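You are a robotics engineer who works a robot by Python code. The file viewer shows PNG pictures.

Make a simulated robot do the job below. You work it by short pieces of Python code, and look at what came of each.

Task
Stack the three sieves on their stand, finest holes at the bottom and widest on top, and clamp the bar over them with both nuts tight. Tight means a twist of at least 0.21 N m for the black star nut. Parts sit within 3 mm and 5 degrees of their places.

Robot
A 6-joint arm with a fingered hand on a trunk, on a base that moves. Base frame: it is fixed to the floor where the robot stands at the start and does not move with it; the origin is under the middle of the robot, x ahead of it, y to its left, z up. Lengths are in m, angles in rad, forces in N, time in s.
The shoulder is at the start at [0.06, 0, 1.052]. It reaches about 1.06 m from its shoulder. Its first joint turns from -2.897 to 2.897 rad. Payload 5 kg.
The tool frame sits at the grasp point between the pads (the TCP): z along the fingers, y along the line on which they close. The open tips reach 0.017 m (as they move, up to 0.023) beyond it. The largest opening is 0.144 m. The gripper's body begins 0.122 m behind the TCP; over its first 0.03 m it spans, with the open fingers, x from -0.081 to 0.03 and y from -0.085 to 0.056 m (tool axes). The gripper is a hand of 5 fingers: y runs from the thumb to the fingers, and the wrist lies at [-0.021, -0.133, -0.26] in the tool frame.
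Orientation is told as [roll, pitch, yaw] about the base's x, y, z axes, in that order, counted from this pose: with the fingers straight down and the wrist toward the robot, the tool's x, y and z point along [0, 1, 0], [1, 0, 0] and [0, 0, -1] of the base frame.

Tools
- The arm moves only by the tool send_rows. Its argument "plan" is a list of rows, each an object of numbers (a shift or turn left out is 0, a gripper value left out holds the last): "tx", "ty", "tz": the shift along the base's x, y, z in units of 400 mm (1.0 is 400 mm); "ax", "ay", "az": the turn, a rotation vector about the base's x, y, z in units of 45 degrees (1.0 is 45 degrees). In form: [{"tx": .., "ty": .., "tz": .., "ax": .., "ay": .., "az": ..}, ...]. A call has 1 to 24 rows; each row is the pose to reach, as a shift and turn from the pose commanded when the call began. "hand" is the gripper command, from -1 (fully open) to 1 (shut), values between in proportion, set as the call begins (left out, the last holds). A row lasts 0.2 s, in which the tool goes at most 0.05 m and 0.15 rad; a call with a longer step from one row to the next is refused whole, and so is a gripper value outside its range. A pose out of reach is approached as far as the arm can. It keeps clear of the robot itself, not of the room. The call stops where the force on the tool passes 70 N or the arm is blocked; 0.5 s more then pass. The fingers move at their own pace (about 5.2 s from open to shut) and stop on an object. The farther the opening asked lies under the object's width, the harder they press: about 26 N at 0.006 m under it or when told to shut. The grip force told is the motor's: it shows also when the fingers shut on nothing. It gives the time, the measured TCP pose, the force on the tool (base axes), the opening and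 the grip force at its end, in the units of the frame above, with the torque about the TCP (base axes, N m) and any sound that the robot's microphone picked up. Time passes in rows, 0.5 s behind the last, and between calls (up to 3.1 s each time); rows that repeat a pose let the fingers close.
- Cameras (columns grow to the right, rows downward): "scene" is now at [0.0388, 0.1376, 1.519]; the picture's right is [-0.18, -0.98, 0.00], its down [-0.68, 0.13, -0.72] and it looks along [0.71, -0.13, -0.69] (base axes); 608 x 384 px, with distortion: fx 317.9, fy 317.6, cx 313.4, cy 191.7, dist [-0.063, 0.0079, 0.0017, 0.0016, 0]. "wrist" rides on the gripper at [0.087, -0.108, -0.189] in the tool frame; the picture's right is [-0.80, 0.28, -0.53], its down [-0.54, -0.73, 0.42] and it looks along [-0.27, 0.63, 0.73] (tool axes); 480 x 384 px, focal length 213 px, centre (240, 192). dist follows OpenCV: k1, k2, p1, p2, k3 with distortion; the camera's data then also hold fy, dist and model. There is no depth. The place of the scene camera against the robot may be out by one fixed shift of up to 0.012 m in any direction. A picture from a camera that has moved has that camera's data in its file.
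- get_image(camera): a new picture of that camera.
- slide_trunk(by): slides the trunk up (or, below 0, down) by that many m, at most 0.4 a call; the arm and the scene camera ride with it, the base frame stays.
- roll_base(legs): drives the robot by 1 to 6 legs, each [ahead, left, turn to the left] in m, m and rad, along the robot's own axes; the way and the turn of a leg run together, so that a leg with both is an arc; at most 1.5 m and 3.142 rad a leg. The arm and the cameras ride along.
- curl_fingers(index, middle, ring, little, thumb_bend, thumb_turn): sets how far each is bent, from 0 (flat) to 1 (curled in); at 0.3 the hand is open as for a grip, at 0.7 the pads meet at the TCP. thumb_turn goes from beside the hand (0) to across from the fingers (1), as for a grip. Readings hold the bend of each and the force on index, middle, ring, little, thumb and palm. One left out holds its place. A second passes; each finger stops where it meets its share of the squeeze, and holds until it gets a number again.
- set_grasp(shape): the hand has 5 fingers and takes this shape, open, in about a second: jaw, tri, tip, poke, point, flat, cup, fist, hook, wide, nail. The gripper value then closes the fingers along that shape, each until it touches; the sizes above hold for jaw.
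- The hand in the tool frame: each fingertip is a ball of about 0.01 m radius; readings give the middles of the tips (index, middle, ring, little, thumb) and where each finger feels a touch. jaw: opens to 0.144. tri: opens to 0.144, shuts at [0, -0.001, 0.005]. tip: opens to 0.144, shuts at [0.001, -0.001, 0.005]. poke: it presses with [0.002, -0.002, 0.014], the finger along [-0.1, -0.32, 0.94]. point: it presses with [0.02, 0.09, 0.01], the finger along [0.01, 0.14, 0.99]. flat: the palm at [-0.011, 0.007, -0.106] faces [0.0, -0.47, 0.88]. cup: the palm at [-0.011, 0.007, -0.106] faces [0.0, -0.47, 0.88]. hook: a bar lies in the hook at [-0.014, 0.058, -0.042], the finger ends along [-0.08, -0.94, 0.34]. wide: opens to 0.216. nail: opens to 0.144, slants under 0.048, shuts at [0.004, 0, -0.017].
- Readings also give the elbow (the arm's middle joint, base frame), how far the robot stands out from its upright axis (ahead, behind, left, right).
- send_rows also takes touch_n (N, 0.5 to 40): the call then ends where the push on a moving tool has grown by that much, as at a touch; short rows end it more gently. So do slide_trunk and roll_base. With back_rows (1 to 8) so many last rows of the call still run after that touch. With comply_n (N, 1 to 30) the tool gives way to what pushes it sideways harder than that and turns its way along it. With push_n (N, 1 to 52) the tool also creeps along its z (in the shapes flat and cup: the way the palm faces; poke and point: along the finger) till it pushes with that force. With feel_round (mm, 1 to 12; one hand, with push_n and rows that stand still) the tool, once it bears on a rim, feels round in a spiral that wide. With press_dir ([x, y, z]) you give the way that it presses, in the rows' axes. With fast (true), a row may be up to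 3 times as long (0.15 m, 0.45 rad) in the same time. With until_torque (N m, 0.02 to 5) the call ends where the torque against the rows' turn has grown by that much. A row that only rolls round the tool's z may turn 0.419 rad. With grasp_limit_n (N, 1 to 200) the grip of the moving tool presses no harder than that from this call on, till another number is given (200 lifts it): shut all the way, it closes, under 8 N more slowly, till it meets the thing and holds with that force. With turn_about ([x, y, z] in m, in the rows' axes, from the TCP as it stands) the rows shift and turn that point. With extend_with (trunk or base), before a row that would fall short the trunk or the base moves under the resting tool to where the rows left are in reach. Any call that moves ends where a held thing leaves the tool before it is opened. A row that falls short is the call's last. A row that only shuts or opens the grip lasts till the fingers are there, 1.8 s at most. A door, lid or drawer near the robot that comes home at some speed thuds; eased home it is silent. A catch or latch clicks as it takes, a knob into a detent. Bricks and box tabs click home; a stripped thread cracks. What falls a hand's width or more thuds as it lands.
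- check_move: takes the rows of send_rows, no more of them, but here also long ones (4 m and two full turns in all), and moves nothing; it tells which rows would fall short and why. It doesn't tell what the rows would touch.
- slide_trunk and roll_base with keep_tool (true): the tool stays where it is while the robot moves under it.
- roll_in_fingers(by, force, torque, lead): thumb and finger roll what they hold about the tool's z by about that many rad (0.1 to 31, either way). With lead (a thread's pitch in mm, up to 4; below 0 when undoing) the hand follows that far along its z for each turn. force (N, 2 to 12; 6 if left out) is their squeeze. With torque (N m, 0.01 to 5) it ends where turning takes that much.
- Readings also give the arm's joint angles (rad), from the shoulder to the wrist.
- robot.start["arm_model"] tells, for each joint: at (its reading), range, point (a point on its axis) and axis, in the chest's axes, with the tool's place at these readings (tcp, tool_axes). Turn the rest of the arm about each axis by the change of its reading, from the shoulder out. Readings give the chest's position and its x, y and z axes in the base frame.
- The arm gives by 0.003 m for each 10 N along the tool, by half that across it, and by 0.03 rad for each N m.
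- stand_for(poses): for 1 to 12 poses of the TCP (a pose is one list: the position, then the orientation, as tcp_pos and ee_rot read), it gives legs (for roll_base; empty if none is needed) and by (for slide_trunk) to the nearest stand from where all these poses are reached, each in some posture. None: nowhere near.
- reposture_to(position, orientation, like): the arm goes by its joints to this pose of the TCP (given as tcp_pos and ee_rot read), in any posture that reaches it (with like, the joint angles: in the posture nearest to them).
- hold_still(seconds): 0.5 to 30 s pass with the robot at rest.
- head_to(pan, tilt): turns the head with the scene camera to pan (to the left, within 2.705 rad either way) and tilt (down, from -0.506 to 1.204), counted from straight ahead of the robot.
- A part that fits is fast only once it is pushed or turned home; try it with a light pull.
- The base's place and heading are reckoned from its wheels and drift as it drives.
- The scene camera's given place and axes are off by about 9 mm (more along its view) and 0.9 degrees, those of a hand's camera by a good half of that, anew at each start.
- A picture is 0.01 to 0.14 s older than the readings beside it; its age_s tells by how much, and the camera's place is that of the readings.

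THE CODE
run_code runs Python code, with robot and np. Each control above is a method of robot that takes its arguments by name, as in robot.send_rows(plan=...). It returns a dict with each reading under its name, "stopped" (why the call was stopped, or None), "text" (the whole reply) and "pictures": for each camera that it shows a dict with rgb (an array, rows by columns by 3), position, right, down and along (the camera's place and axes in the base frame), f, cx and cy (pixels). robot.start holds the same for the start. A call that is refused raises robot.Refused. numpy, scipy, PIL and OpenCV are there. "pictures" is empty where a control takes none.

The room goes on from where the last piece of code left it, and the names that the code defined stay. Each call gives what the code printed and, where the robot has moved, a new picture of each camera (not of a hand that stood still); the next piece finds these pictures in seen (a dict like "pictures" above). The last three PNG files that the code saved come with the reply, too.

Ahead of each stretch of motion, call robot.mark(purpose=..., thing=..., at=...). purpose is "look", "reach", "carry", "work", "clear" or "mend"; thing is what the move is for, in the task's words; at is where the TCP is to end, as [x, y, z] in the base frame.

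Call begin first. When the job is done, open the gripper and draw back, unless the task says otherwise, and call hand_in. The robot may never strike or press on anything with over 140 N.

Request:
begin()

```text
The code runs in /workdir/runs/start0.
clock: 0.0
tcp_pos: [0.4553, -0.2184, 1.1715]
ee_rot: [0.0, 0.0, -0.001]
contact_force: [0.1, -0.5, -0.3]
moment: [0.0, 0.01, 0.01]
grip_width: 0.1438
finger_force: 0.2
shape: jaw
bend: [0.3, 0.3, 0.3, 0.3, 0.3, 0.97]
finger forces: [0.0, 0.1, 0.1, 0.0, 0.0, 0.0]
fingertips: [[0.0096, 0.0808, 0.0048], [-0.0158, 0.0823, 0.0065], [-0.0393, 0.083, 0.0001], [-0.0611, 0.0799, -0.0269], [0.0003, -0.0822, 0.0028]]
joint angles: [0.74, -0.272, 0.0, 1.869, 0.12, 1.279, -1.222]
elbow: [0.0191, 0.0385, 1.4029]
trunk travel left (down, up): [-0.461, 0.129]
robot x, y, heading: [0.0013, 0.0009, 0.001]
stands out: [0.562, 0.319, 0.319, 0.319]
chest position: [-0.0004, -0.0001, 1.0515]
chest axes: [[1.0, 0.0, -0.0003], [0.0, 1.0, 0.0], [0.0003, 0.0, 1.0]]
head pan, tilt: [-0.183, 0.766]
at 0 s; pictures: scene, wrist
```

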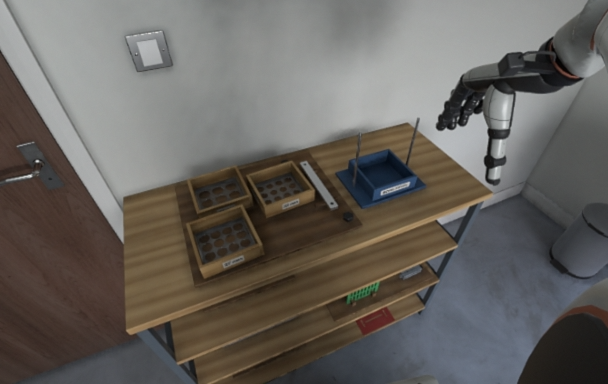

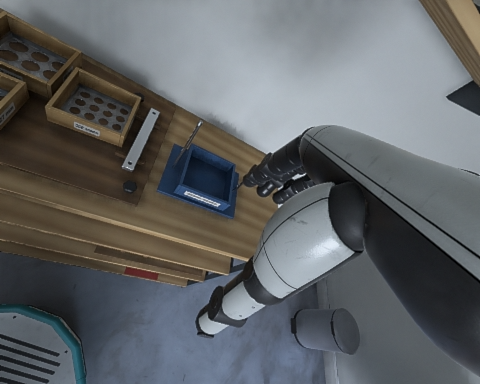

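```python
import cv2, json
from PIL import Image
st=robot.start
print({k:v for k,v in st.items() if k not in('pictures','text')})
for n,p in st['pictures'].items():
    print(n,{k:v for k,v in p.items() if k!='rgb'})
def crop(p,box,s,name):
    im=Image.fromarray(p['rgb'] if isinstance(p,dict) else p).crop(box)
    im=im.resize((im.width*s,im.height*s),Image.BICUBIC); im.save(name)
crop(st['pictures']['scene'],(170,100,450,300),4,'a.png')
crop(st['pictures']['wrist'],(0,20,280,240),4,'b.png')
```

```text
{'stopped': None, 'clock': 0.0, 'tcp_pos': [0.4553, -0.2184, 1.1715], 'ee_rot': [0.0, 0.0, -0.001], 'contact_force': [0.1, -0.5, -0.3], 'moment': [0.0, 0.01, 0.01], 'grip_width': 0.1438, 'finger_force': 0.2, 'shape': 'jaw', 'bend': [0.3, 0.3, 0.3, 0.3, 0.3, 0.97], 'finger forces': [0.0, 0.1, 0.1, 0.0, 0.0, 0.0], 'fingertips': [[0.0096, 0.0808, 0.0048], [-0.0158, 0.0823, 0.0065], [-0.0393, 0.083, 0.0001], [-0.0611, 0.0799, -0.0269], [0.0003, -0.0822, 0.0028]], 'joint angles': [0.74, -0.272, 0.0, 1.869, 0.12, 1.279, -1.222], 'elbow': [0.0191, 0.0385, 1.4029], 'trunk travel left (down, up)': [-0.461, 0.129], 'robot x, y, heading': [0.0013, 0.0009, 0.001], 'stands out': [0.562, 0.319, 0.319, 0.319], 'chest position': [-0.0004, -0.0001, 1.0515], 'chest axes': [[1.0, 0.0, -0.0003], [0.0, 1.0, 0.0], [0.0003, 0.0, 1.0]], 'head pan, tilt': [-0.183, 0.766], 'arm_model': {'at': [0.74002, -0.27262, 0.0, 1.8696, 0.11973, 1.27985, -1.22208], 'range': [[-2.86234, 2.86234], [-1.46608, 2.05949], [0.0, 0.0], [0.03491, 2.56563], [-2.86234, 2.86234], [-2.86234, 2.86234], [-3.00197, 3.00197]], 'point': [[0.0598, 0.0, -0.1714], [0.0597, 0.0, 0.0003], [0.0386, 0.0193, 0.1025], [0.0172, 0.0389, 0.3515], [0.1148, -0.0503, 0.3872], [0.3208, -0.2384, 0.3799], [0.3629, -0.2384, 0.324]], 'axis': [[0.0003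, 0.0, -1.0], [0.6744, 0.7384, 0.0001], [0.0, 0.0, 0.0], [0.6744, 0.7384, 0.0001], [0.7382, -0.6741, -0.026], [0.9509, 0.2958, 0.0905], [0.602, -0.0001, -0.7985]], 'slides': [False, False, False, False, False, False, False], 'tcp': [0.4541, -0.2171, 0.1197], 'tool_axes': [[0.0001, 1.0, -0.0001], [1.0, -0.0001, 0.0002], [0.0002, -0.0001, -1.0]]}}
scene {'position': array([0.0388, 0.1376, 1.519 ]), 'right': array([-0.1816, -0.9834,  0.    ]), 'down': array([-0.6823,  0.126 , -0.7202]), 'along': array([ 0.7082, -0.1308, -0.6938]), 'f': 317.9, 'cx': 313.4, 'cy': 191.7, 'fy': 317.6, 'dist': array([-0.063 ,  0.0079,  0.0017,  0.0016,  0.    ]), 'model': 'radial', 'age_s': 0.029}
wrist {'position': array([ 0.3472, -0.1303,  1.3593]), 'right': array([ 0.284 , -0.7963,  0.534 ]), 'down': array([-0.7252, -0.5427, -0.4237]), 'along': array([ 0.6272, -0.267 , -0.7317]), 'f': 213.2, 'cx': 240.0, 'cy': 192.0, 'age_s': 0.026}
at 0 s; pictures: a.png, b.png
```

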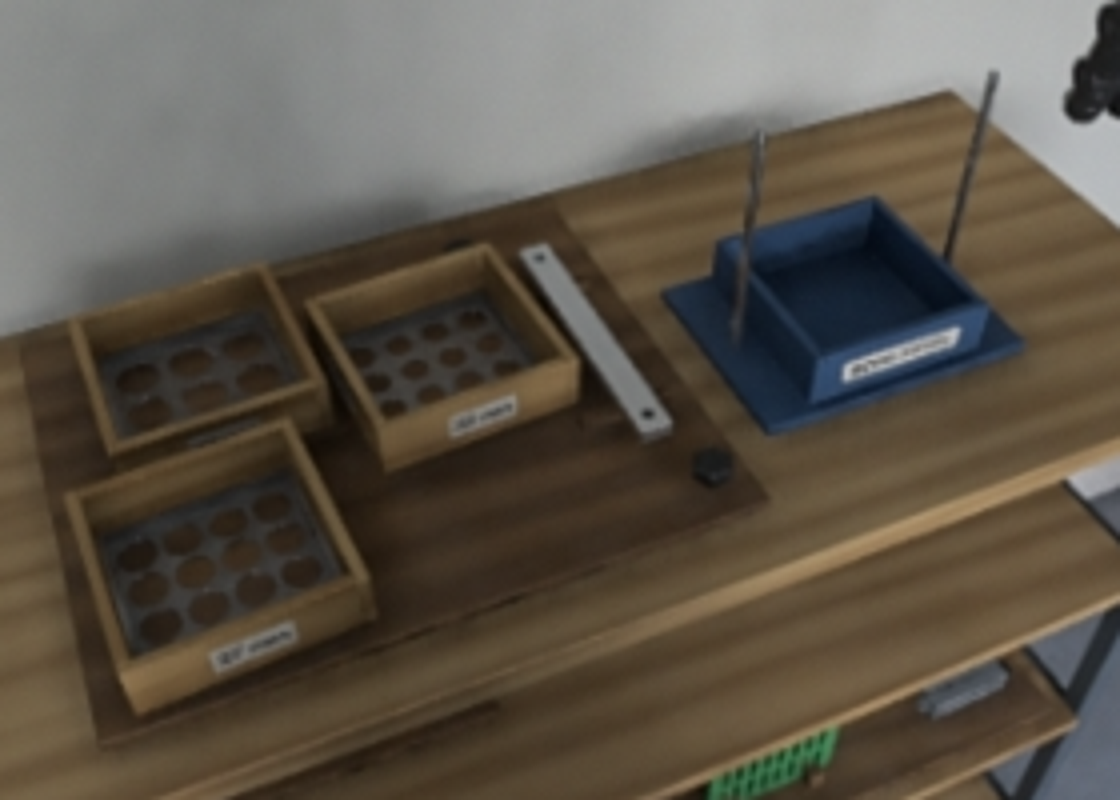

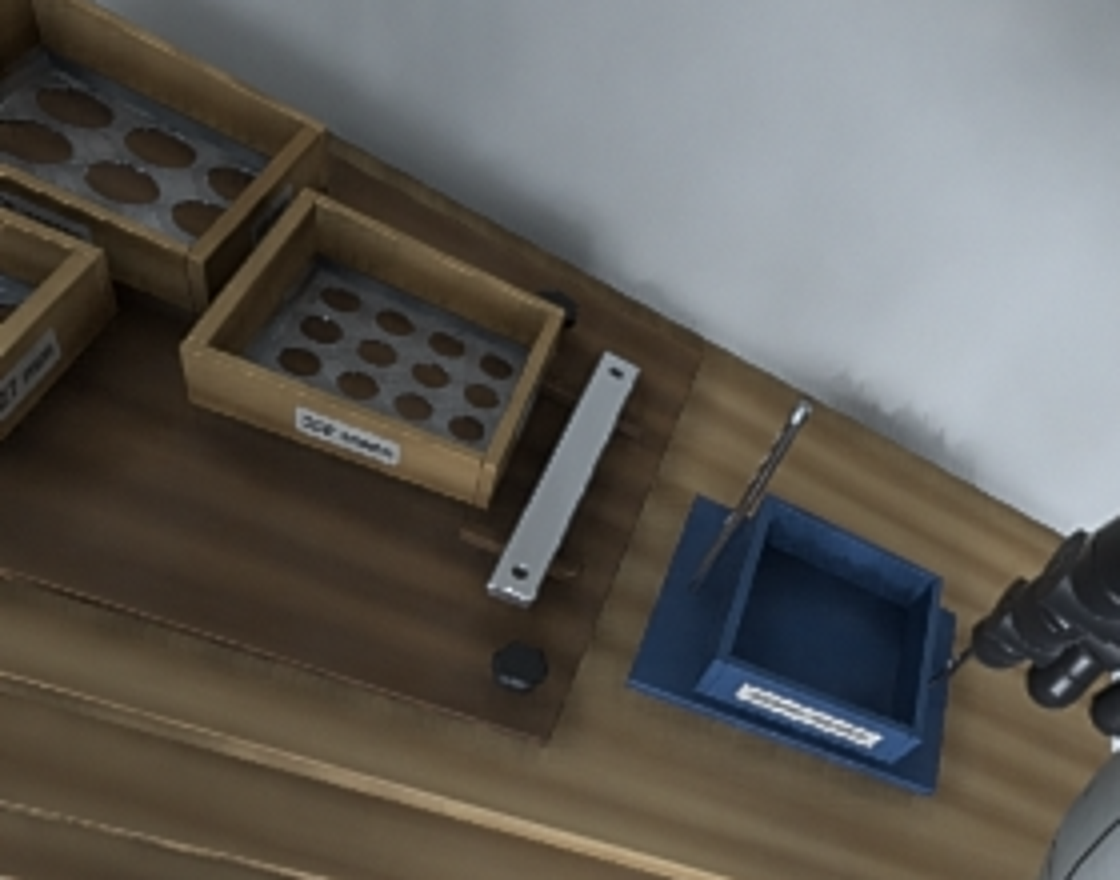

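```python
def getp(cam,n=6):
    ims=[]
    for i in range(n):
        r=robot.get_image(camera=cam); p=r['pictures'][cam]; ims.append(p['rgb'].astype(float))
    p=dict(p); p['rgb']=np.clip(np.mean(ims,0),0,255).astype(np.uint8); p['f32']=np.mean(ims,0)
    return p
def Kd(p):
    K=np.array([[p['f'],0,p['cx']],[0,p.get('fy',p['f']),p['cy']],[0,0,1.]]); d=np.array(p.get('dist',np.zeros(5)),float)
    return K,d
def Rc(p): return np.array([p['right'],p['down'],p['along']])
def ray(p,uv):
    K,d=Kd(p); x=cv2.undistortPoints(np.array([[uv]],float),K,d)[0,0]
    v=Rc(p).T@np.array([x[0],x[1],1]); return v/np.linalg.norm(v)
def proj(p,X):
    K,d=Kd(p); X=np.atleast_2d(np.array(X,float)); Y=(X-p['position'])@Rc(p).T
    return cv2.projectPoints(Y,np.zeros(3),np.zeros(3),K,d)[0][:,0]
def onz(p,uv,z):
    v=ray(p,uv); o=np.array(p['position']); return o+v*(z-o[2])/v[2]
def tri(obs):
    A=np.zeros((3,3));b=np.zeros(3)
    for p,uv in obs:
        v=ray(p,uv);M=np.eye(3)-np.outer(v,v);A+=M;b+=M@p['position']
    X=np.linalg.solve(A,b)
    return X,[np.round(proj(p,X)[0]-uv,1) for p,uv in obs]
def zoom(p,box,s,name,gamma=1.0,pts=None,lines=None,grid=10):
    a=p['f32'] if 'f32' in p else p['rgb'].astype(float)
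    x0,y0,x1,y1=box
    a=a[y0:y1,x0:x1]; a=255*(a/255)**gamma
    a=cv2.resize(a,None,fx=s,fy=s,interpolation=cv2.INTER_CUBIC); a=np.clip(a,0,255).astype(np.uint8).copy()
    T=lambda q:(int(round((q[0]-x0+0.5)*s-0.5)),int(round((q[1]-y0+0.5)*s-0.5)))
    if grid:
        for x in range(-(-x0//grid)*grid,x1,grid):
            u=T((x,0))[0]; cv2.line(a,(u,0),(u,8),(255,255,0),1); cv2.putText(a,str(x),(u-12,20),0,0.4,(255,255,0),1)
        for y in range(-(-y0//grid)*grid,y1,grid):
            v=T((0,y))[1]; cv2.line(a,(0,v),(8,v),(255,255,0),1); cv2.putText(a,str(y),(10,v+4),0,0.4,(255,255,0),1)
    if pts is not None:
        for q in pts: cv2.circle(a,T(q),2,(255,0,0),-1)
    if lines is not None:
        for q,r in lines: cv2.line(a,T(q),T(r),(0,255,0),1,cv2.LINE_AA)
    Image.fromarray(a).save(name)
S0=getp('scene',10);W0=getp('wrist',10)
zoom(S0,(320,105,440,215),9,'a.png',0.7)
zoom(S0,(235,145,365,235),9,'b.png',0.7)
zoom(W0,(110,90,260,230),7,'c.png',0.7)
```

```text
at 0 s; pictures: a.png, b.png, c.png
```

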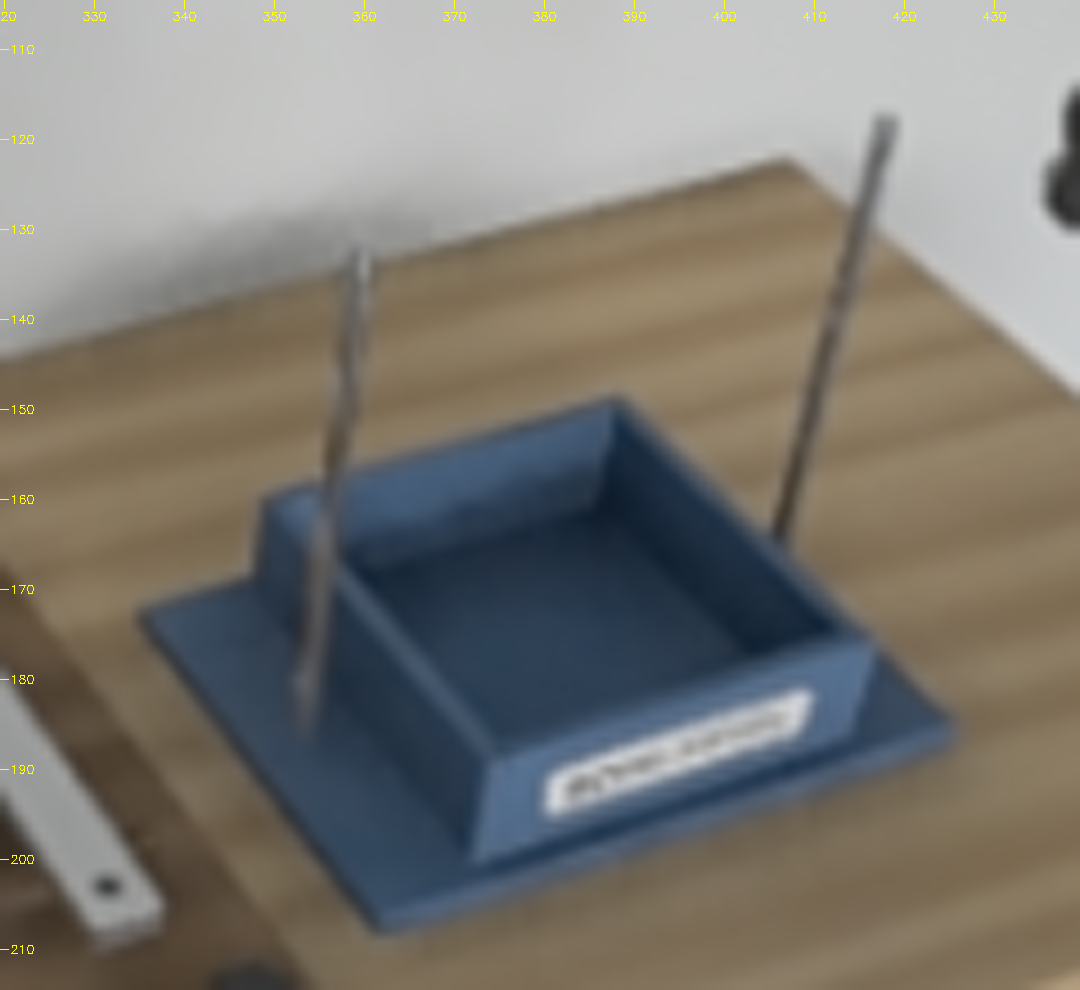

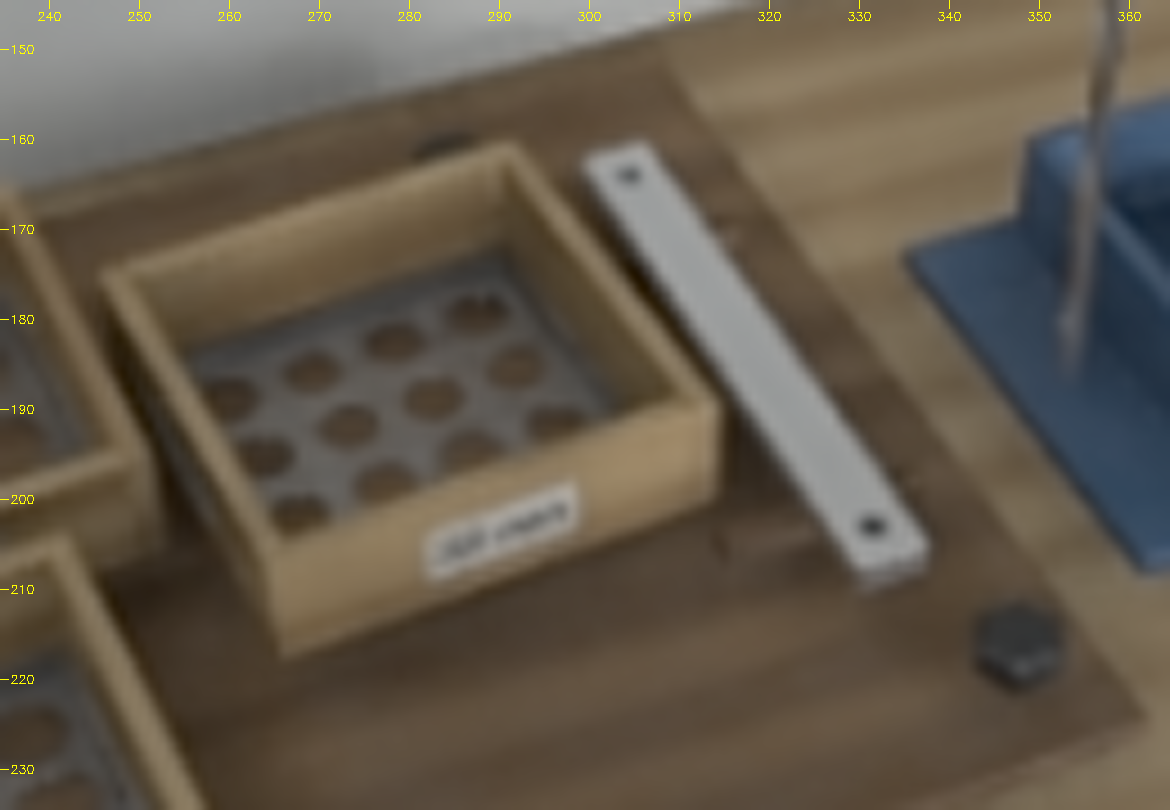

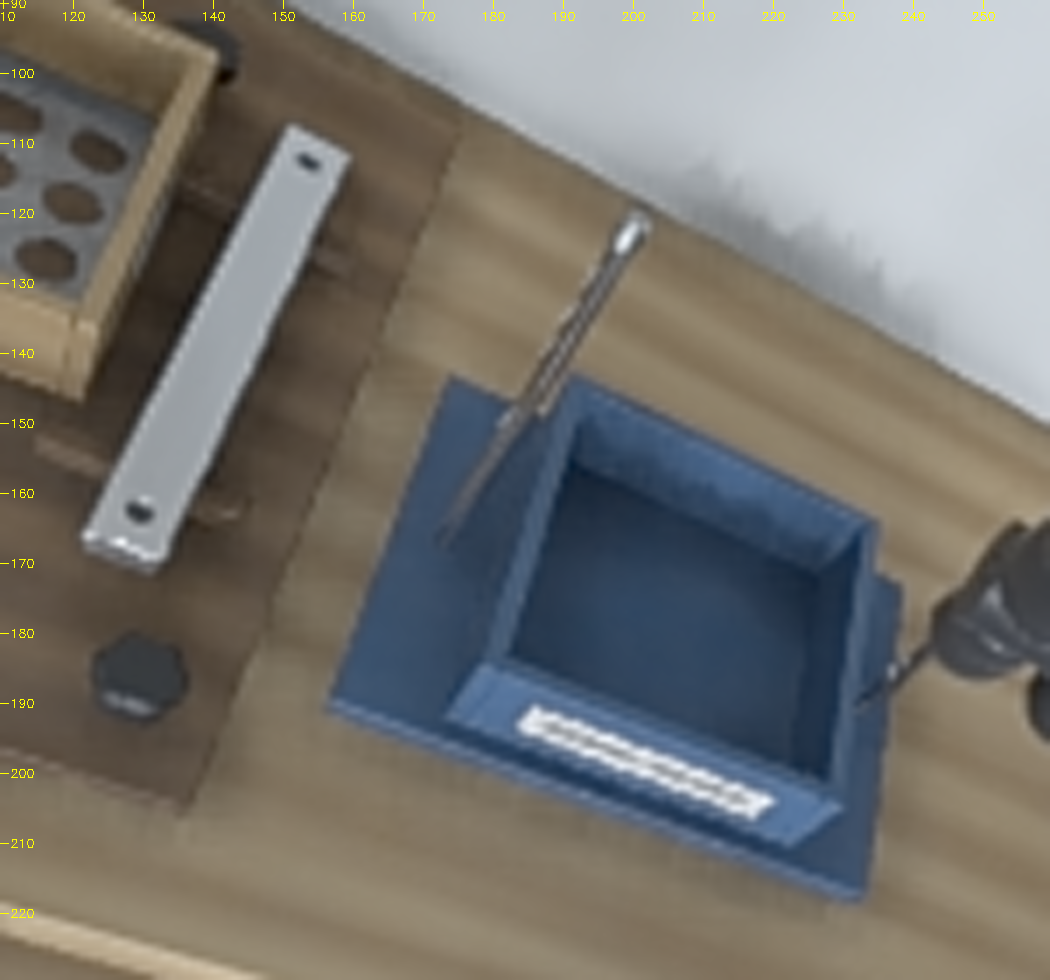

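```python
np.set_printoptions(precision=4,suppress=True,linewidth=150)
M={'holeN':((331.5,203),(129.4,162.6)),'holeF':((304.5,164),(153.5,112.6)),
'rodL':((359.7,132.5),(200.5,121)),'rodLb':((353.2,186.5),(173,167)),
'stFL':((373.3,189),(178.5,184.3)),'stFR':((416.7,175.7),(229.7,204.3)),'stBR':((388.7,148.5),(235,164)),'stBL':((348.8,160),(191.3,142.8)),
'plFL':((361.8,206.5),(156.5,190)),'plFR':((425.7,184.5),(233,217)),'plBL':((335,172.5),(174,143.3)),
'nut':((347.7,215.5),(129.5,185.5)),'matFR':((362,224),(136.5,205)),
's1FR':((314.8,189.5),(123,137)),'s1BR':((291.7,160.3),(141,97.3)),'s1FRb':((314.3,199.5),(121.3,146.7))}
for k,(a,b) in M.items():
    print(k,*tri([(S0,np.array(a,float)),(W0,np.array(b,float))]))
zoom(S0,(175,155,285,290),8,'a.png',0.7)
zoom(W0,(0,15,150,155),7,'b.png',0.7)
```

```text
holeN [ 0.6331 -0.0218  0.887 ] [array([-0.5, -0.6]), array([-0.,  1.])]
holeF [0.8129 0.0234 0.8878] [array([-0.1, -0.2]), array([-0. ,  0.2])]
rodL [ 0.6951 -0.1042  1.0656] [array([0., 0.]), array([ 0. , -0.1])]
rodLb [ 0.7016 -0.1045  0.8727] [array([-0.4, -0.6]), array([-0.1,  0.8])]
stFL [ 0.6365 -0.1401  0.9163] [array([-0.4, -0.4]), array([0. , 0.7])]
stFR [ 0.6632 -0.2773  0.9224] [array([-1. , -0.8]), array([0.1, 1.4])]
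stBR [ 0.794  -0.2416  0.9278] [array([-0.2, -0.4]), array([-0.1,  0.5])]
stBL [ 0.7727 -0.1073  0.917 ] [array([-0.2, -0.3]), array([-0.1,  0.4])]
plFL [ 0.6165 -0.1055  0.8736] [array([-0.5, -0.5]), array([0. , 0.8])]
plFR [ 0.661  -0.3138  0.8837] [array([-1.1, -0.7]), array([0.3, 1.4])]
plBL [ 0.7778 -0.0675  0.8687] [array([-0.2, -0.4]), array([-0.1,  0.5])]
nut [ 0.5844 -0.0546  0.8831] [array([-0.8, -0.9]), array([0. , 1.4])]
matFR [ 0.561  -0.0898  0.8662] [array([-0.6, -0.6]), array([0.1, 1. ])]
s1FR [0.6644 0.0189 0.9158] [array([-0.3, -0.5]), array([-0.1,  0.7])]
s1BR [0.8082 0.0636 0.9122] [array([-0.1, -0.2]), array([-0. ,  0.3])]
s1FRb [0.668  0.0197 0.8732] [array([-0.3, -0.5]), array([-0.1,  0.7])]
at 0 s; pictures: a.png, b.png
```

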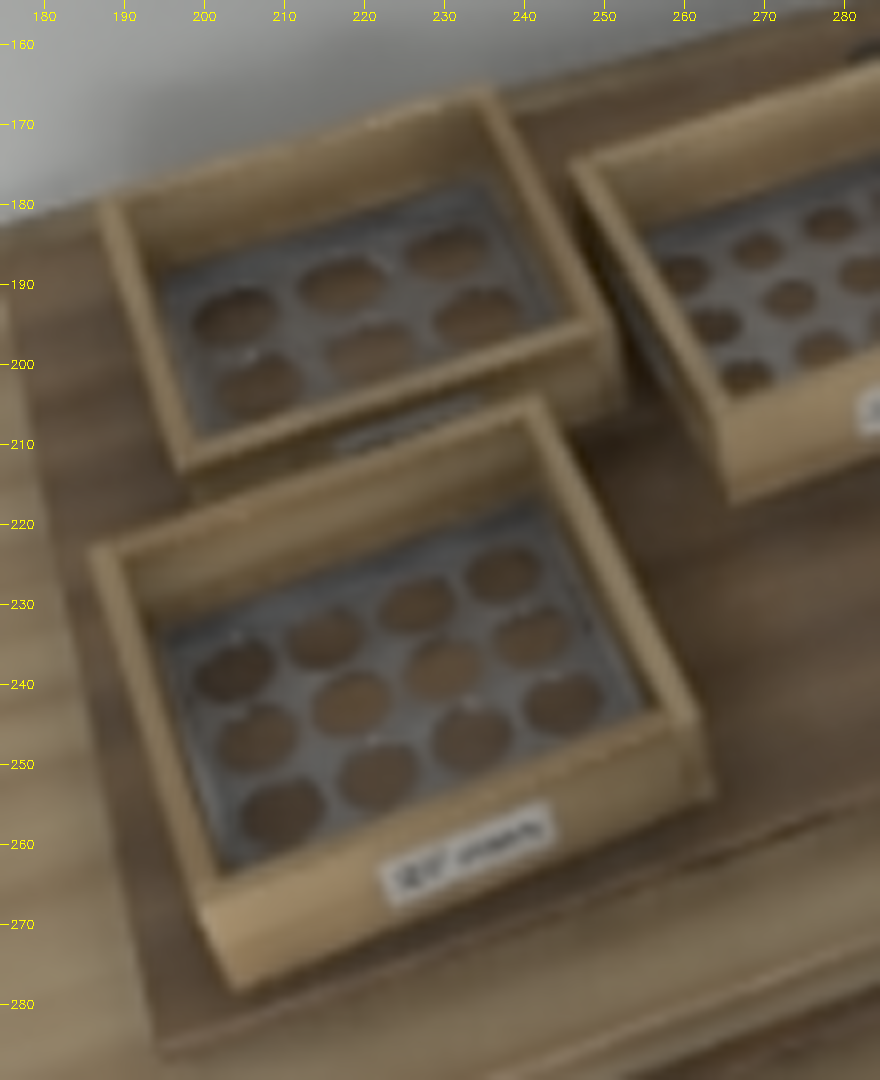

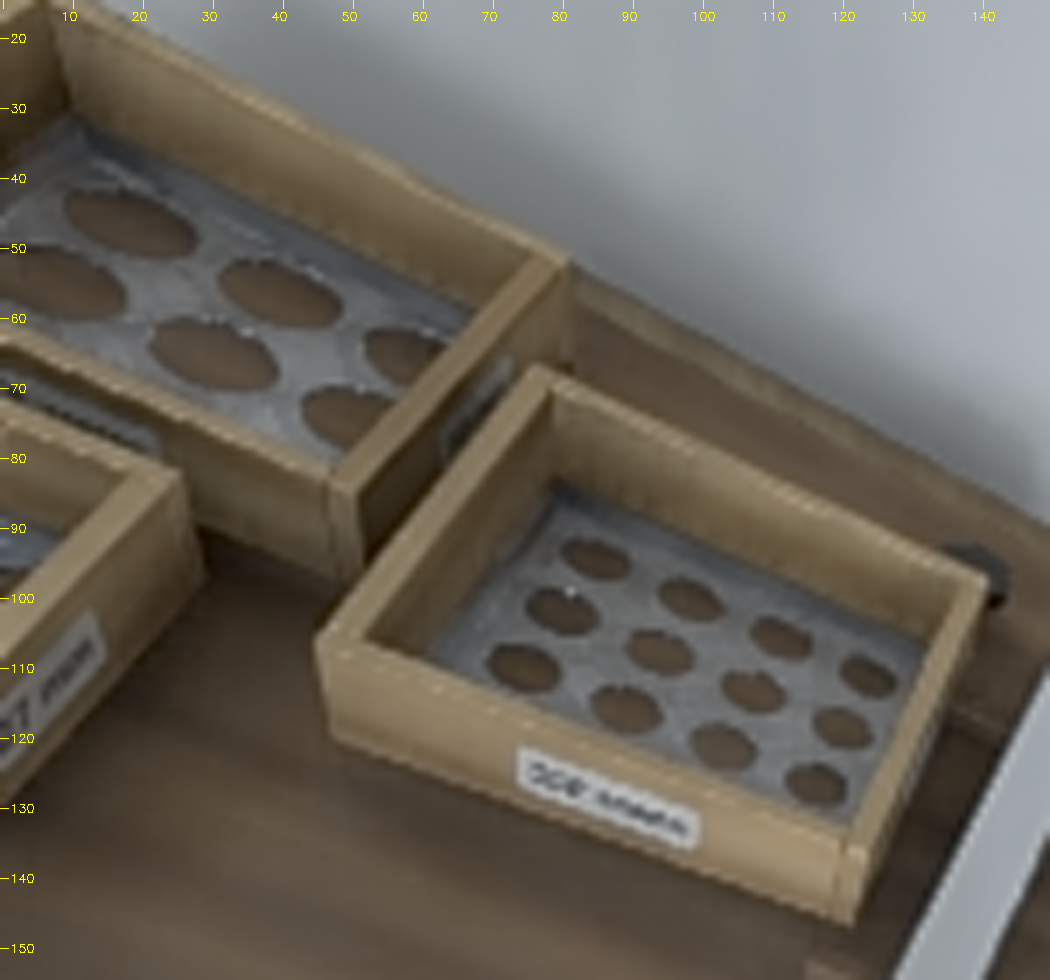

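```python
from scipy.spatial.transform import Rotation as Rot
from scipy.optimize import least_squares
R0=np.array([[0,1,0],[1,0,0],[0,0,-1.]]).T
def Rtool(rpy): return Rot.from_euler('xyz',rpy).as_matrix()@R0
def corr(p,e):
    q=dict(p); R=Rc(p)
    q['position']=np.array(p['position'])+R.T@e[:3]
    R2=Rot.from_rotvec(e[3:]).as_matrix().T@R
    q['right'],q['down'],q['along']=R2; return q
def loc(c,yaw,a,b,z): return np.array([c[0]+a*np.cos(yaw)-b*np.sin(yaw),c[1]+a*np.sin(yaw)+b*np.cos(yaw),z])
sg={'FL':(-1,1),'FR':(-1,-1),'BL':(1,1),'BR':(1,-1)}
OS={k:v[0] for k,v in M.items()};OW={k:v[1] for k,v in M.items()}
OS.update({'s1FL':(264.5,206),'s1BL':(245.7,174.5),'s1FLb':(266.3,217.7),'s2FL':(199.3,268.5),'s2FR':(262.3,244),'s2BR':(242,203.7),'s2BL':(185.5,223),'s2FLb':(204,278.5),'s2FRb':(263.7,254),
 's3FL':(196.5,213.8),'s3FR':(251,194.7),'s3BR':(236,165.2),'s3BL':(186.5,179.3),'rodR':(418.2,117.7)})
OW.update({'s1FL':(44.6,106.7),'s1BL':(76.3,66.5),'s1FLb':(47,119),'s2BR':(25.5,82),'s2BRb':(29,97),'s3FR':(50.3,85),'s3BR':(81.2,51.7)})
P0=dict(stx=.717,sty=-.19,sta=.22,stw=.072,stz=.917,plx=.085,ply=.11,plz=.872,rod=.092,rodz=1.065,s1x=.72,s1y=.11,s1a=.27,s2x=.58,s2y=.24,s2a=.24,s3x=.74,s3y=.29,s3a=.24,sw=.075,sz=.913,szb=.87,bx=.72,by=0,ba=.24,bz=.887)
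def pt(k,P):
    if k[:2]=='st': a,b=sg[k[2:4]]; return loc((P['stx'],P['sty']),P['sta'],a*P['stw'],b*P['stw'],P['stz'])
    if k[:2]=='pl': a,b=sg[k[2:4]]; return loc((P['stx'],P['sty']),P['sta'],a*P['plx'],b*P['ply'],P['plz'])
    if k[:3]=='rod': return loc((P['stx'],P['sty']),P['sta'],0,P['rod']*(1 if k[3]=='L' else -1),P['plz'] if k[-1]=='b' else P['rodz'])
    if k[0]=='s': a,b=sg[k[2:4]]; n=k[:2]; return loc((P[n+'x'],P[n+'y']),P[n+'a'],a*P['sw'],b*P['sw'],P['szb'] if k[-1]=='b' else P['sz'])
    if k[:4]=='hole': return loc((P['bx'],P['by']),P['ba'],P['rod']*(1 if k[4]=='F' else -1),0,P['bz'])
keys=list(P0)
def res(x):
    P=dict(zip(keys,x[12:])); r=[]
    for p,O in((corr(S0,x[:6]),OS),(corr(W0,x[6:12]),OW)):
        for k,uv in O.items():
            X=pt(k,P)
            if X is not None: r+=list((proj(p,X)[0]-uv)/0.5)
    r+=list(x[:3]/.008)+list(x[3:6]/.01)+list(x[6:9]/.003)+list(x[9:12]/.005)
    return np.array(r)
s=least_squares(res,np.r_[np.zeros(12),[P0[k] for k in keys]],loss='soft_l1')
print(s.x[:12],np.std(s.fun)); P1=dict(zip(keys,s.x[12:])); sd=np.sqrt(np.diag(np.linalg.inv(s.jac.T@s.jac)))
for k,d in zip(keys,sd[12:]): print(k,round(P1[k],4),round(d,4),end=' | ')
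eS=s.x[:6].copy();eW=s.x[6:12].copy()
Sc=corr(S0,eS);Wc=corr(W0,eW)
print()
print('nut',tri([(Sc,np.array(M['nut'][0])),(Wc,np.array(M['nut'][1]))]),tri([(Sc,np.array(M['matFR'][0],float)),(Wc,np.array(M['matFR'][1]))]))
for uv in [(124,196),(407,122),(493,192),(126,329)]: print(onz(Sc,uv,.862))
print(onz(Sc,(284.5,162),.878),onz(Wc,(138,96.5),.878))
```

```text
[-0.0113  0.0052  0.0081  0.0036  0.0019  0.0014  0.0012  0.0003 -0.0007  0.0014  0.0005 -0.0015] 0.5683923887996474
stx 0.7436 0.015 | sty -0.1958 0.0049 | sta 0.2352 0.0065 | stw 0.0744 0.0026 | stz 0.8936 0.0166 | plx 0.0838 0.003 | ply 0.1149 0.004 | plz 0.8491 0.018 | rod 0.0957 0.0033 | rodz 1.0446 0.0116 | s1x 0.7317 0.0142 | s1y 0.1199 0.0089 | s1a 0.3006 0.0065 | s2x 0.5683 0.0092 | s2y 0.2783 0.0137 | s2a 0.2961 0.0076 | s3x 0.7423 0.0147 | s3y 0.2949 0.0143 | s3a 0.2765 0.0083 | sw 0.0753 0.0025 | sz 0.8966 0.016 | szb 0.8559 0.0174 | bx 0.74 0.0147 | by 0.0064 0.0058 | ba 0.2441 0.0085 | bz 0.8692 0.0172 | 
nut (array([ 0.5974, -0.0505,  0.864 ]), [array([-0.1, -0.1]), array([0. , 0.2])]) (array([ 0.5734, -0.0869,  0.8466]), [array([0.3, 0.3]), array([-0. , -0.5])])
[0.7949 0.582  0.862 ]
[ 1.0265 -0.404   0.862 ]
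[ 0.6093 -0.5057  0.862 ]
[0.3747 0.4831 0.862 ]
[0.8441 0.0921 0.878 ] [0.8411 0.0853 0.878 ]
at 0 s; pictures: none, as the robot has not moved
```

```python
def tips(r): return np.array(r['tcp_pos'])+np.array(r['fingertips'])@Rtool(r['ee_rot']).T
print(proj(Sc,tips(st)))
zoom(Sc,(425,85,545,215),8,'a.png',0.6,pts=proj(Sc,tips(st)))
n=np.array([np.cos(.235),np.sin(.235),0])
for uv in [(500,201),(522,192)]: X=onz(Sc,uv,0);print('floor/wall',X,X@n)
for uv in [(124,196),(407,122),(493,192),(126,329)]: X=onz(Sc,uv,.843);print(X,X@n)
def row(p0,Ra,p,Rb):
    d=(np.array(p)-p0)/0.4; a=Rot.from_matrix(Rb@Ra.T).as_rotvec()/(np.pi/4)
    return dict(tx=float(d[0]),ty=float(d[1]),tz=float(d[2]),ax=float(a[0]),ay=float(a[1]),az=float(a[2]))
last=st
def chk(ps):
    p0=np.array(last['tcp_pos']);Ra=Rtool(last['ee_rot'])
    return robot.check_move(plan=[row(p0,Ra,p[:3],Rtool([0,0,p[3]])) for p in ps])['text']
print(chk([(.73,.12,1.0,.3),(.73,.12,.88,.3),(.74,-.2,1.1,.235),(.74,-.2,.92,.235),(.74,-.2,1.1,.235),(.57,.28,1.0,-1.275),(.57,.28,.88,-1.275)]))
print(chk([(.74,-.2,1.1,.235),(.57,.28,1.0,1.867),(.57,.28,.88,1.867)]))
print(chk([(.74,-.2,1.1,.235),(.74,.0,1.0,1.81),(.74,.0,.87,1.81)]))
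print(chk([(.74,-.2,1.1,.235),(.74,.0,1.0,-1.33),(.74,.0,.87,-1.33)]))
print(chk([(.74,-.2,1.1,.235),(.865,.09,1.0,.235),(.865,.09,.86,.235)]))
```

```text
[[442.2808 126.3435]
 [453.0306 125.5834]
 [464.1438 121.7318]
 [478.9352 109.9433]
 [493.5692 177.2559]]
floor/wall [ 1.2736 -1.3724  0.    ] 0.9190500821994914
floor/wall [ 1.3245 -1.5855  0.    ] 0.9189088524118043
[0.8169 0.5947 0.843 ] 0.9329633107233052
[ 1.0553 -0.4202  0.843 ] 0.9284739873934705
[ 0.6259 -0.5249  0.843 ] 0.48644344067115547
[0.3845 0.493  0.843 ] 0.48866770218441824
every row is in reach
fingertips at the last pose, as now bent (base frame): [[0.601, 0.206, 0.874], [0.578, 0.198, 0.873], [0.556, 0.19, 0.879], [0.534, 0.187, 0.905], [0.545, 0.361, 0.876]]
every row is in reach
fingertips at the last pose, as now bent (base frame): [[0.537, 0.356, 0.874], [0.56, 0.364, 0.873], [0.582, 0.372, 0.879], [0.604, 0.376, 0.905], [0.593, 0.202, 0.876]]
would fall short: row 3 (row 3: joint 3 at its end (1 is at the shoulder); short by 0.098 m and 0.0 rad; another posture of the arm reaches the last pose; with extend_with the robot looks for a place from which the rows are in reach)
fingertips at the last pose, as now bent (base frame): [[0.711, 0.078, 0.864], [0.735, 0.085, 0.863], [0.757, 0.091, 0.869], [0.779, 0.093, 0.895], [0.759, -0.079, 0.866]]
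every row is in reach
fingertips at the last pose, as now bent (base frame): [[0.767, -0.075, 0.864], [0.743, -0.082, 0.863], [0.721, -0.089, 0.869], [0.699, -0.091, 0.895], [0.719, 0.082, 0.866]]
every row is in reach
fingertips at the last pose, as now bent (base frame): [[0.941, 0.119, 0.854], [0.948, 0.095, 0.853], [0.954, 0.073, 0.859], [0.956, 0.051, 0.885], [0.783, 0.072, 0.856]]
at 0 s; pictures: scene, wrist, a.png
```

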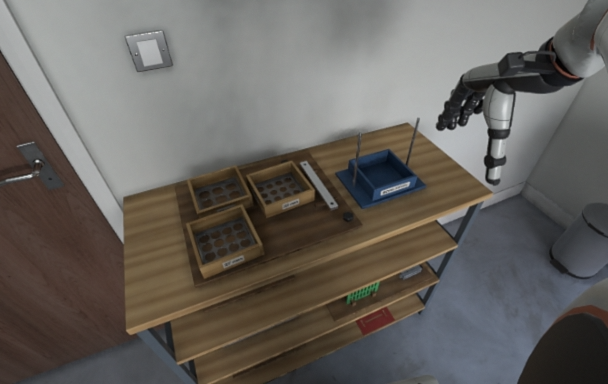

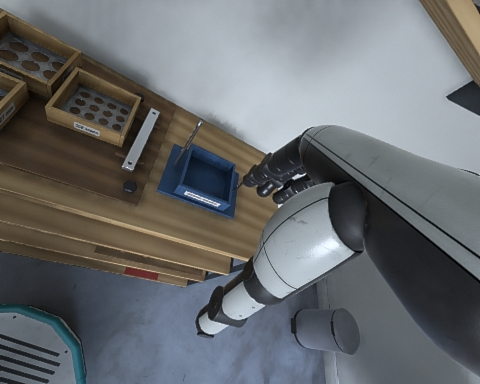

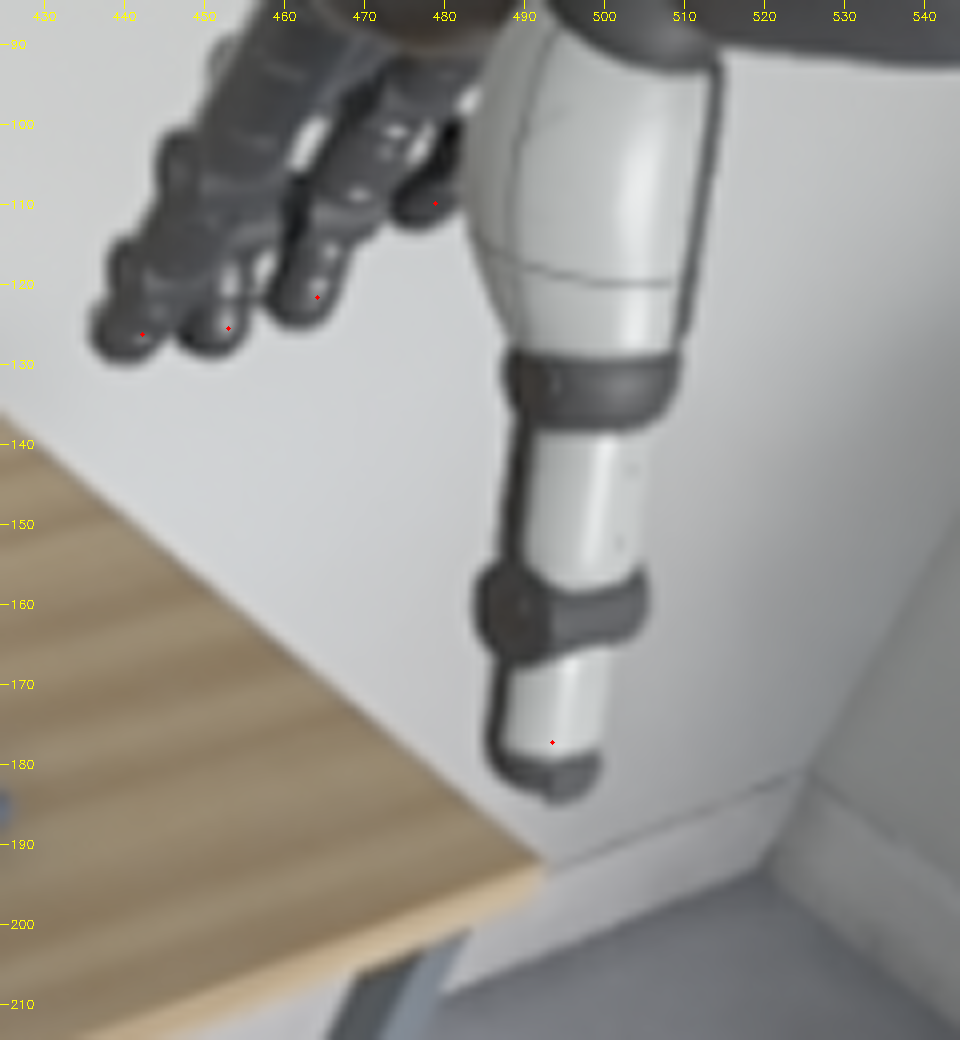

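```python
from scipy.interpolate import BSpline
def show(r,full=False):
    ks=['stopped','clock','tcp_pos','ee_rot','contact_force','moment','grip_width','finger_force','finger forces']+(['bend','fingertips','joint angles','chest position'] if full else [])
    print({k:r.get(k) for k in ks}); ex={k:v for k,v in r.items() if k not in st and k not in('pictures','text')}
    if ex: print('  extra',ex)
def plan_path(way,v=0.045,w=0.13,ease=True,start=None):
    """way: control points (x,y,z,yaw) or (x,y,z,r,p,y); corners are rounded"""
    p0=np.array(last['tcp_pos']) if start is None else np.array(start[:3]); e0=np.array(last['ee_rot']) if start is None else np.array(start[3:])
    C=np.array([np.r_[p0,e0]]+[np.r_[q[:3],0,0,q[3]] if len(q)==4 else np.array(q,float) for q in way])
    k=min(2,len(C)-1); t=np.r_[[0]*k,np.linspace(0,1,len(C)-k+1),[1]*k]
    Q=BSpline(t,C,k)(np.linspace(0,1,400)); d=np.diff(Q,axis=0)
    sN=np.r_[0,np.cumsum(np.maximum(np.linalg.norm(d[:,:3],axis=1)/v,np.linalg.norm(d[:,3:],axis=1)/w))]
    N=max(1,int(np.ceil(sN[-1]+(1.5 if ease else 0))))
    wt=np.ones(N)
    if ease and N>=3: wt[0]=.5; wt[-1]=.3; wt[-2]=.7
    ss=np.cumsum(wt)/wt.sum()*sN[-1]
    Pq=np.array([np.interp(ss,sN,Q[:,j]) for j in range(6)]).T
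    Ra=Rtool(e0)
    return [row(p0,Ra,q[:3],Rtool(q[3:])) for q in Pq],Pq
def go(way,v=0.045,w=0.13,hold=0,ease=True,start=None,**kw):
    global last
    pl,Pq=plan_path(way,v,w,ease,start)
    last=robot.send_rows(plan=pl+[pl[-1]]*hold,**kw); show(last); return last
views={0:dict(S=S0,W=W0,r=st)}
def snap(n=6):
    i=max(views)+1; views[i]=dict(S=getp('scene',n),W=getp('wrist',n),r={k:v for k,v in last.items() if k!='pictures'}); print('view',i); return views[i]
robot.mark(purpose='reach',thing='finest sieve (22 mm)',at=[.728,.132,.88])
last=robot.set_grasp(shape='wide'); show(last,True)
go([(.52,.0,1.15,.18),(.60,.085,1.08,.27)],hand=1-2*.185/.216)
show(last,True)
V=snap()
```

```text
{'stopped': None, 'clock': 0.9, 'tcp_pos': [0.4554, -0.2185, 1.1715], 'ee_rot': [0.0, 0.0, -0.001], 'contact_force': [-0.5, -0.3, -0.6], 'moment': [0.01, -0.03, 0.02], 'grip_width': 0.2128, 'finger_force': 0.1, 'finger forces': [0.0, 0.1, 0.1, 0.1, 0.0, 0.1], 'bend': [0.15, 0.18, 0.13, 0.04, 0.0, 1.0], 'fingertips': [[0.0097, 0.1157, -0.0227], [-0.0164, 0.1125, -0.0201], [-0.0388, 0.1171, -0.0286], [-0.0643, 0.1061, -0.0484], [-0.0013, -0.1193, -0.0223]], 'joint angles': [0.74, -0.272, 0.0, 1.869, 0.12, 1.279, -1.223], 'chest position': [-0.0004, -0.0001, 1.0515]}
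{'stopped': None, 'clock': 4.0, 'tcp_pos': [0.5996, 0.0851, 1.0781], 'ee_rot': [0.0, 0.002, 0.272], 'contact_force': [-0.1, 0.1, 0.4], 'moment': [0.0, -0.02, -0.01], 'grip_width': 0.1854, 'finger_force': 0.0, 'finger forces': [0.0, 0.1, 0.1, 0.0, 0.0, 0.0]}
  extra {"joints allow a turn about the tool's z of": [2.443, -1.745]}
{'stopped': None, 'clock': 4.0, 'tcp_pos': [0.5996, 0.0851, 1.0781], 'ee_rot': [0.0, 0.002, 0.272], 'contact_force': [-0.1, 0.1, 0.4], 'moment': [0.0, -0.02, -0.01], 'grip_width': 0.1854, 'finger_force': 0.0, 'finger forces': [0.0, 0.1, 0.1, 0.0, 0.0, 0.0], 'bend': [0.22, 0.22, 0.21, 0.12, 0.0, 1.0], 'fingertips': [[0.0081, 0.1018, -0.0097], [-0.0162, 0.1032, -0.0084], [-0.0387, 0.1028, -0.0146], [-0.0602, 0.099, -0.0426], [-0.0005, -0.1044, -0.0098]], 'joint angles': [-0.068, -0.08, 0.0, 1.909, -0.014, 0.798, -0.522], 'chest position': [-0.0, 0.0004, 1.0515]}
  extra {"joints allow a turn about the tool's z of": [2.443, -1.745]}
view 1
at 4 s; pictures: scene, wrist
```

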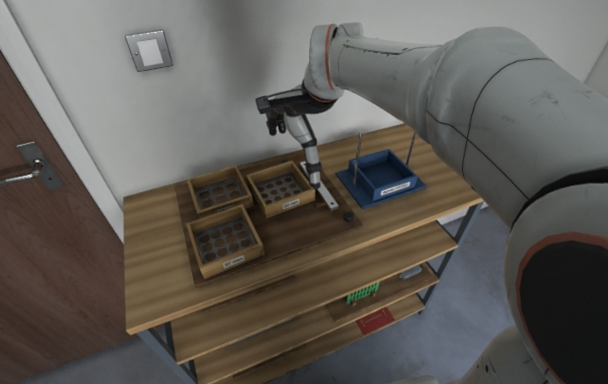

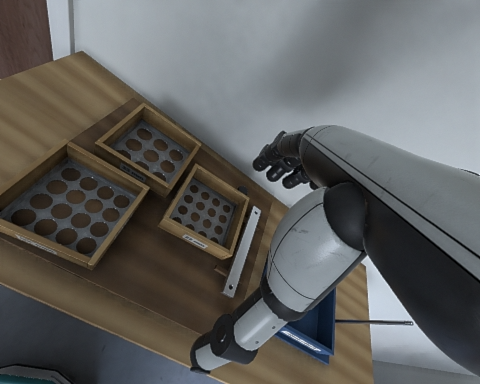

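```python
W1=views[1]['W'];Wc=corr(W1,eW)
ks=[a+b for a in('s1','s2','s3') for b in sg]+['holeN','holeF','rodR','stFR']
pp=proj(Wc,[pt(k,P1) for k in ks]); print(dict(zip(ks,np.round(pp,1).tolist())))
zoom(Wc,(145,150,275,305),7,'a.png',0.7,pts=pp)
zoom(Wc,(0,95,210,280),5,'b.png',0.7,pts=pp)
zoom(Wc,(270,280,425,375),7,'c.png',0.7,pts=pp)
print({k:v for k,v in views[1]['S'].items() if k not in('rgb','f32')})
```

```text
{'s1FL': [162.3, 216.9], 's1FR': [231.1, 254.0], 's1BL': [195.3, 161.8], 's1BR': [249.0, 196.8], 's2FL': [-33.1, 209.0], 's2FR': [92.1, 263.2], 's2BL': [64.4, 136.6], 's2BR': [149.2, 185.7], 's3FL': [93.9, 140.8], 's3FR': [170.3, 187.8], 's3BL': [142.8, 101.1], 's3BR': [201.0, 142.6], 'holeN': [229.9, 284.8], 'holeF': [255.1, 211.0], 'rodR': [410.4, 320.1], 'stFR': [332.5, 352.4]}
{'position': array([0.0394, 0.1384, 1.5189]), 'right': array([-0.1816, -0.9834,  0.0006]), 'down': array([-0.6826,  0.1256, -0.72  ]), 'along': array([ 0.7079, -0.1312, -0.694 ]), 'f': 317.9, 'cx': 313.4, 'cy': 191.7, 'fy': 317.6, 'dist': array([-0.063 ,  0.0079,  0.0017,  0.0016,  0.    ]), 'model': 'radial', 'age_s': 0.019}
at 4 s; pictures: a.png, b.png, c.png
```

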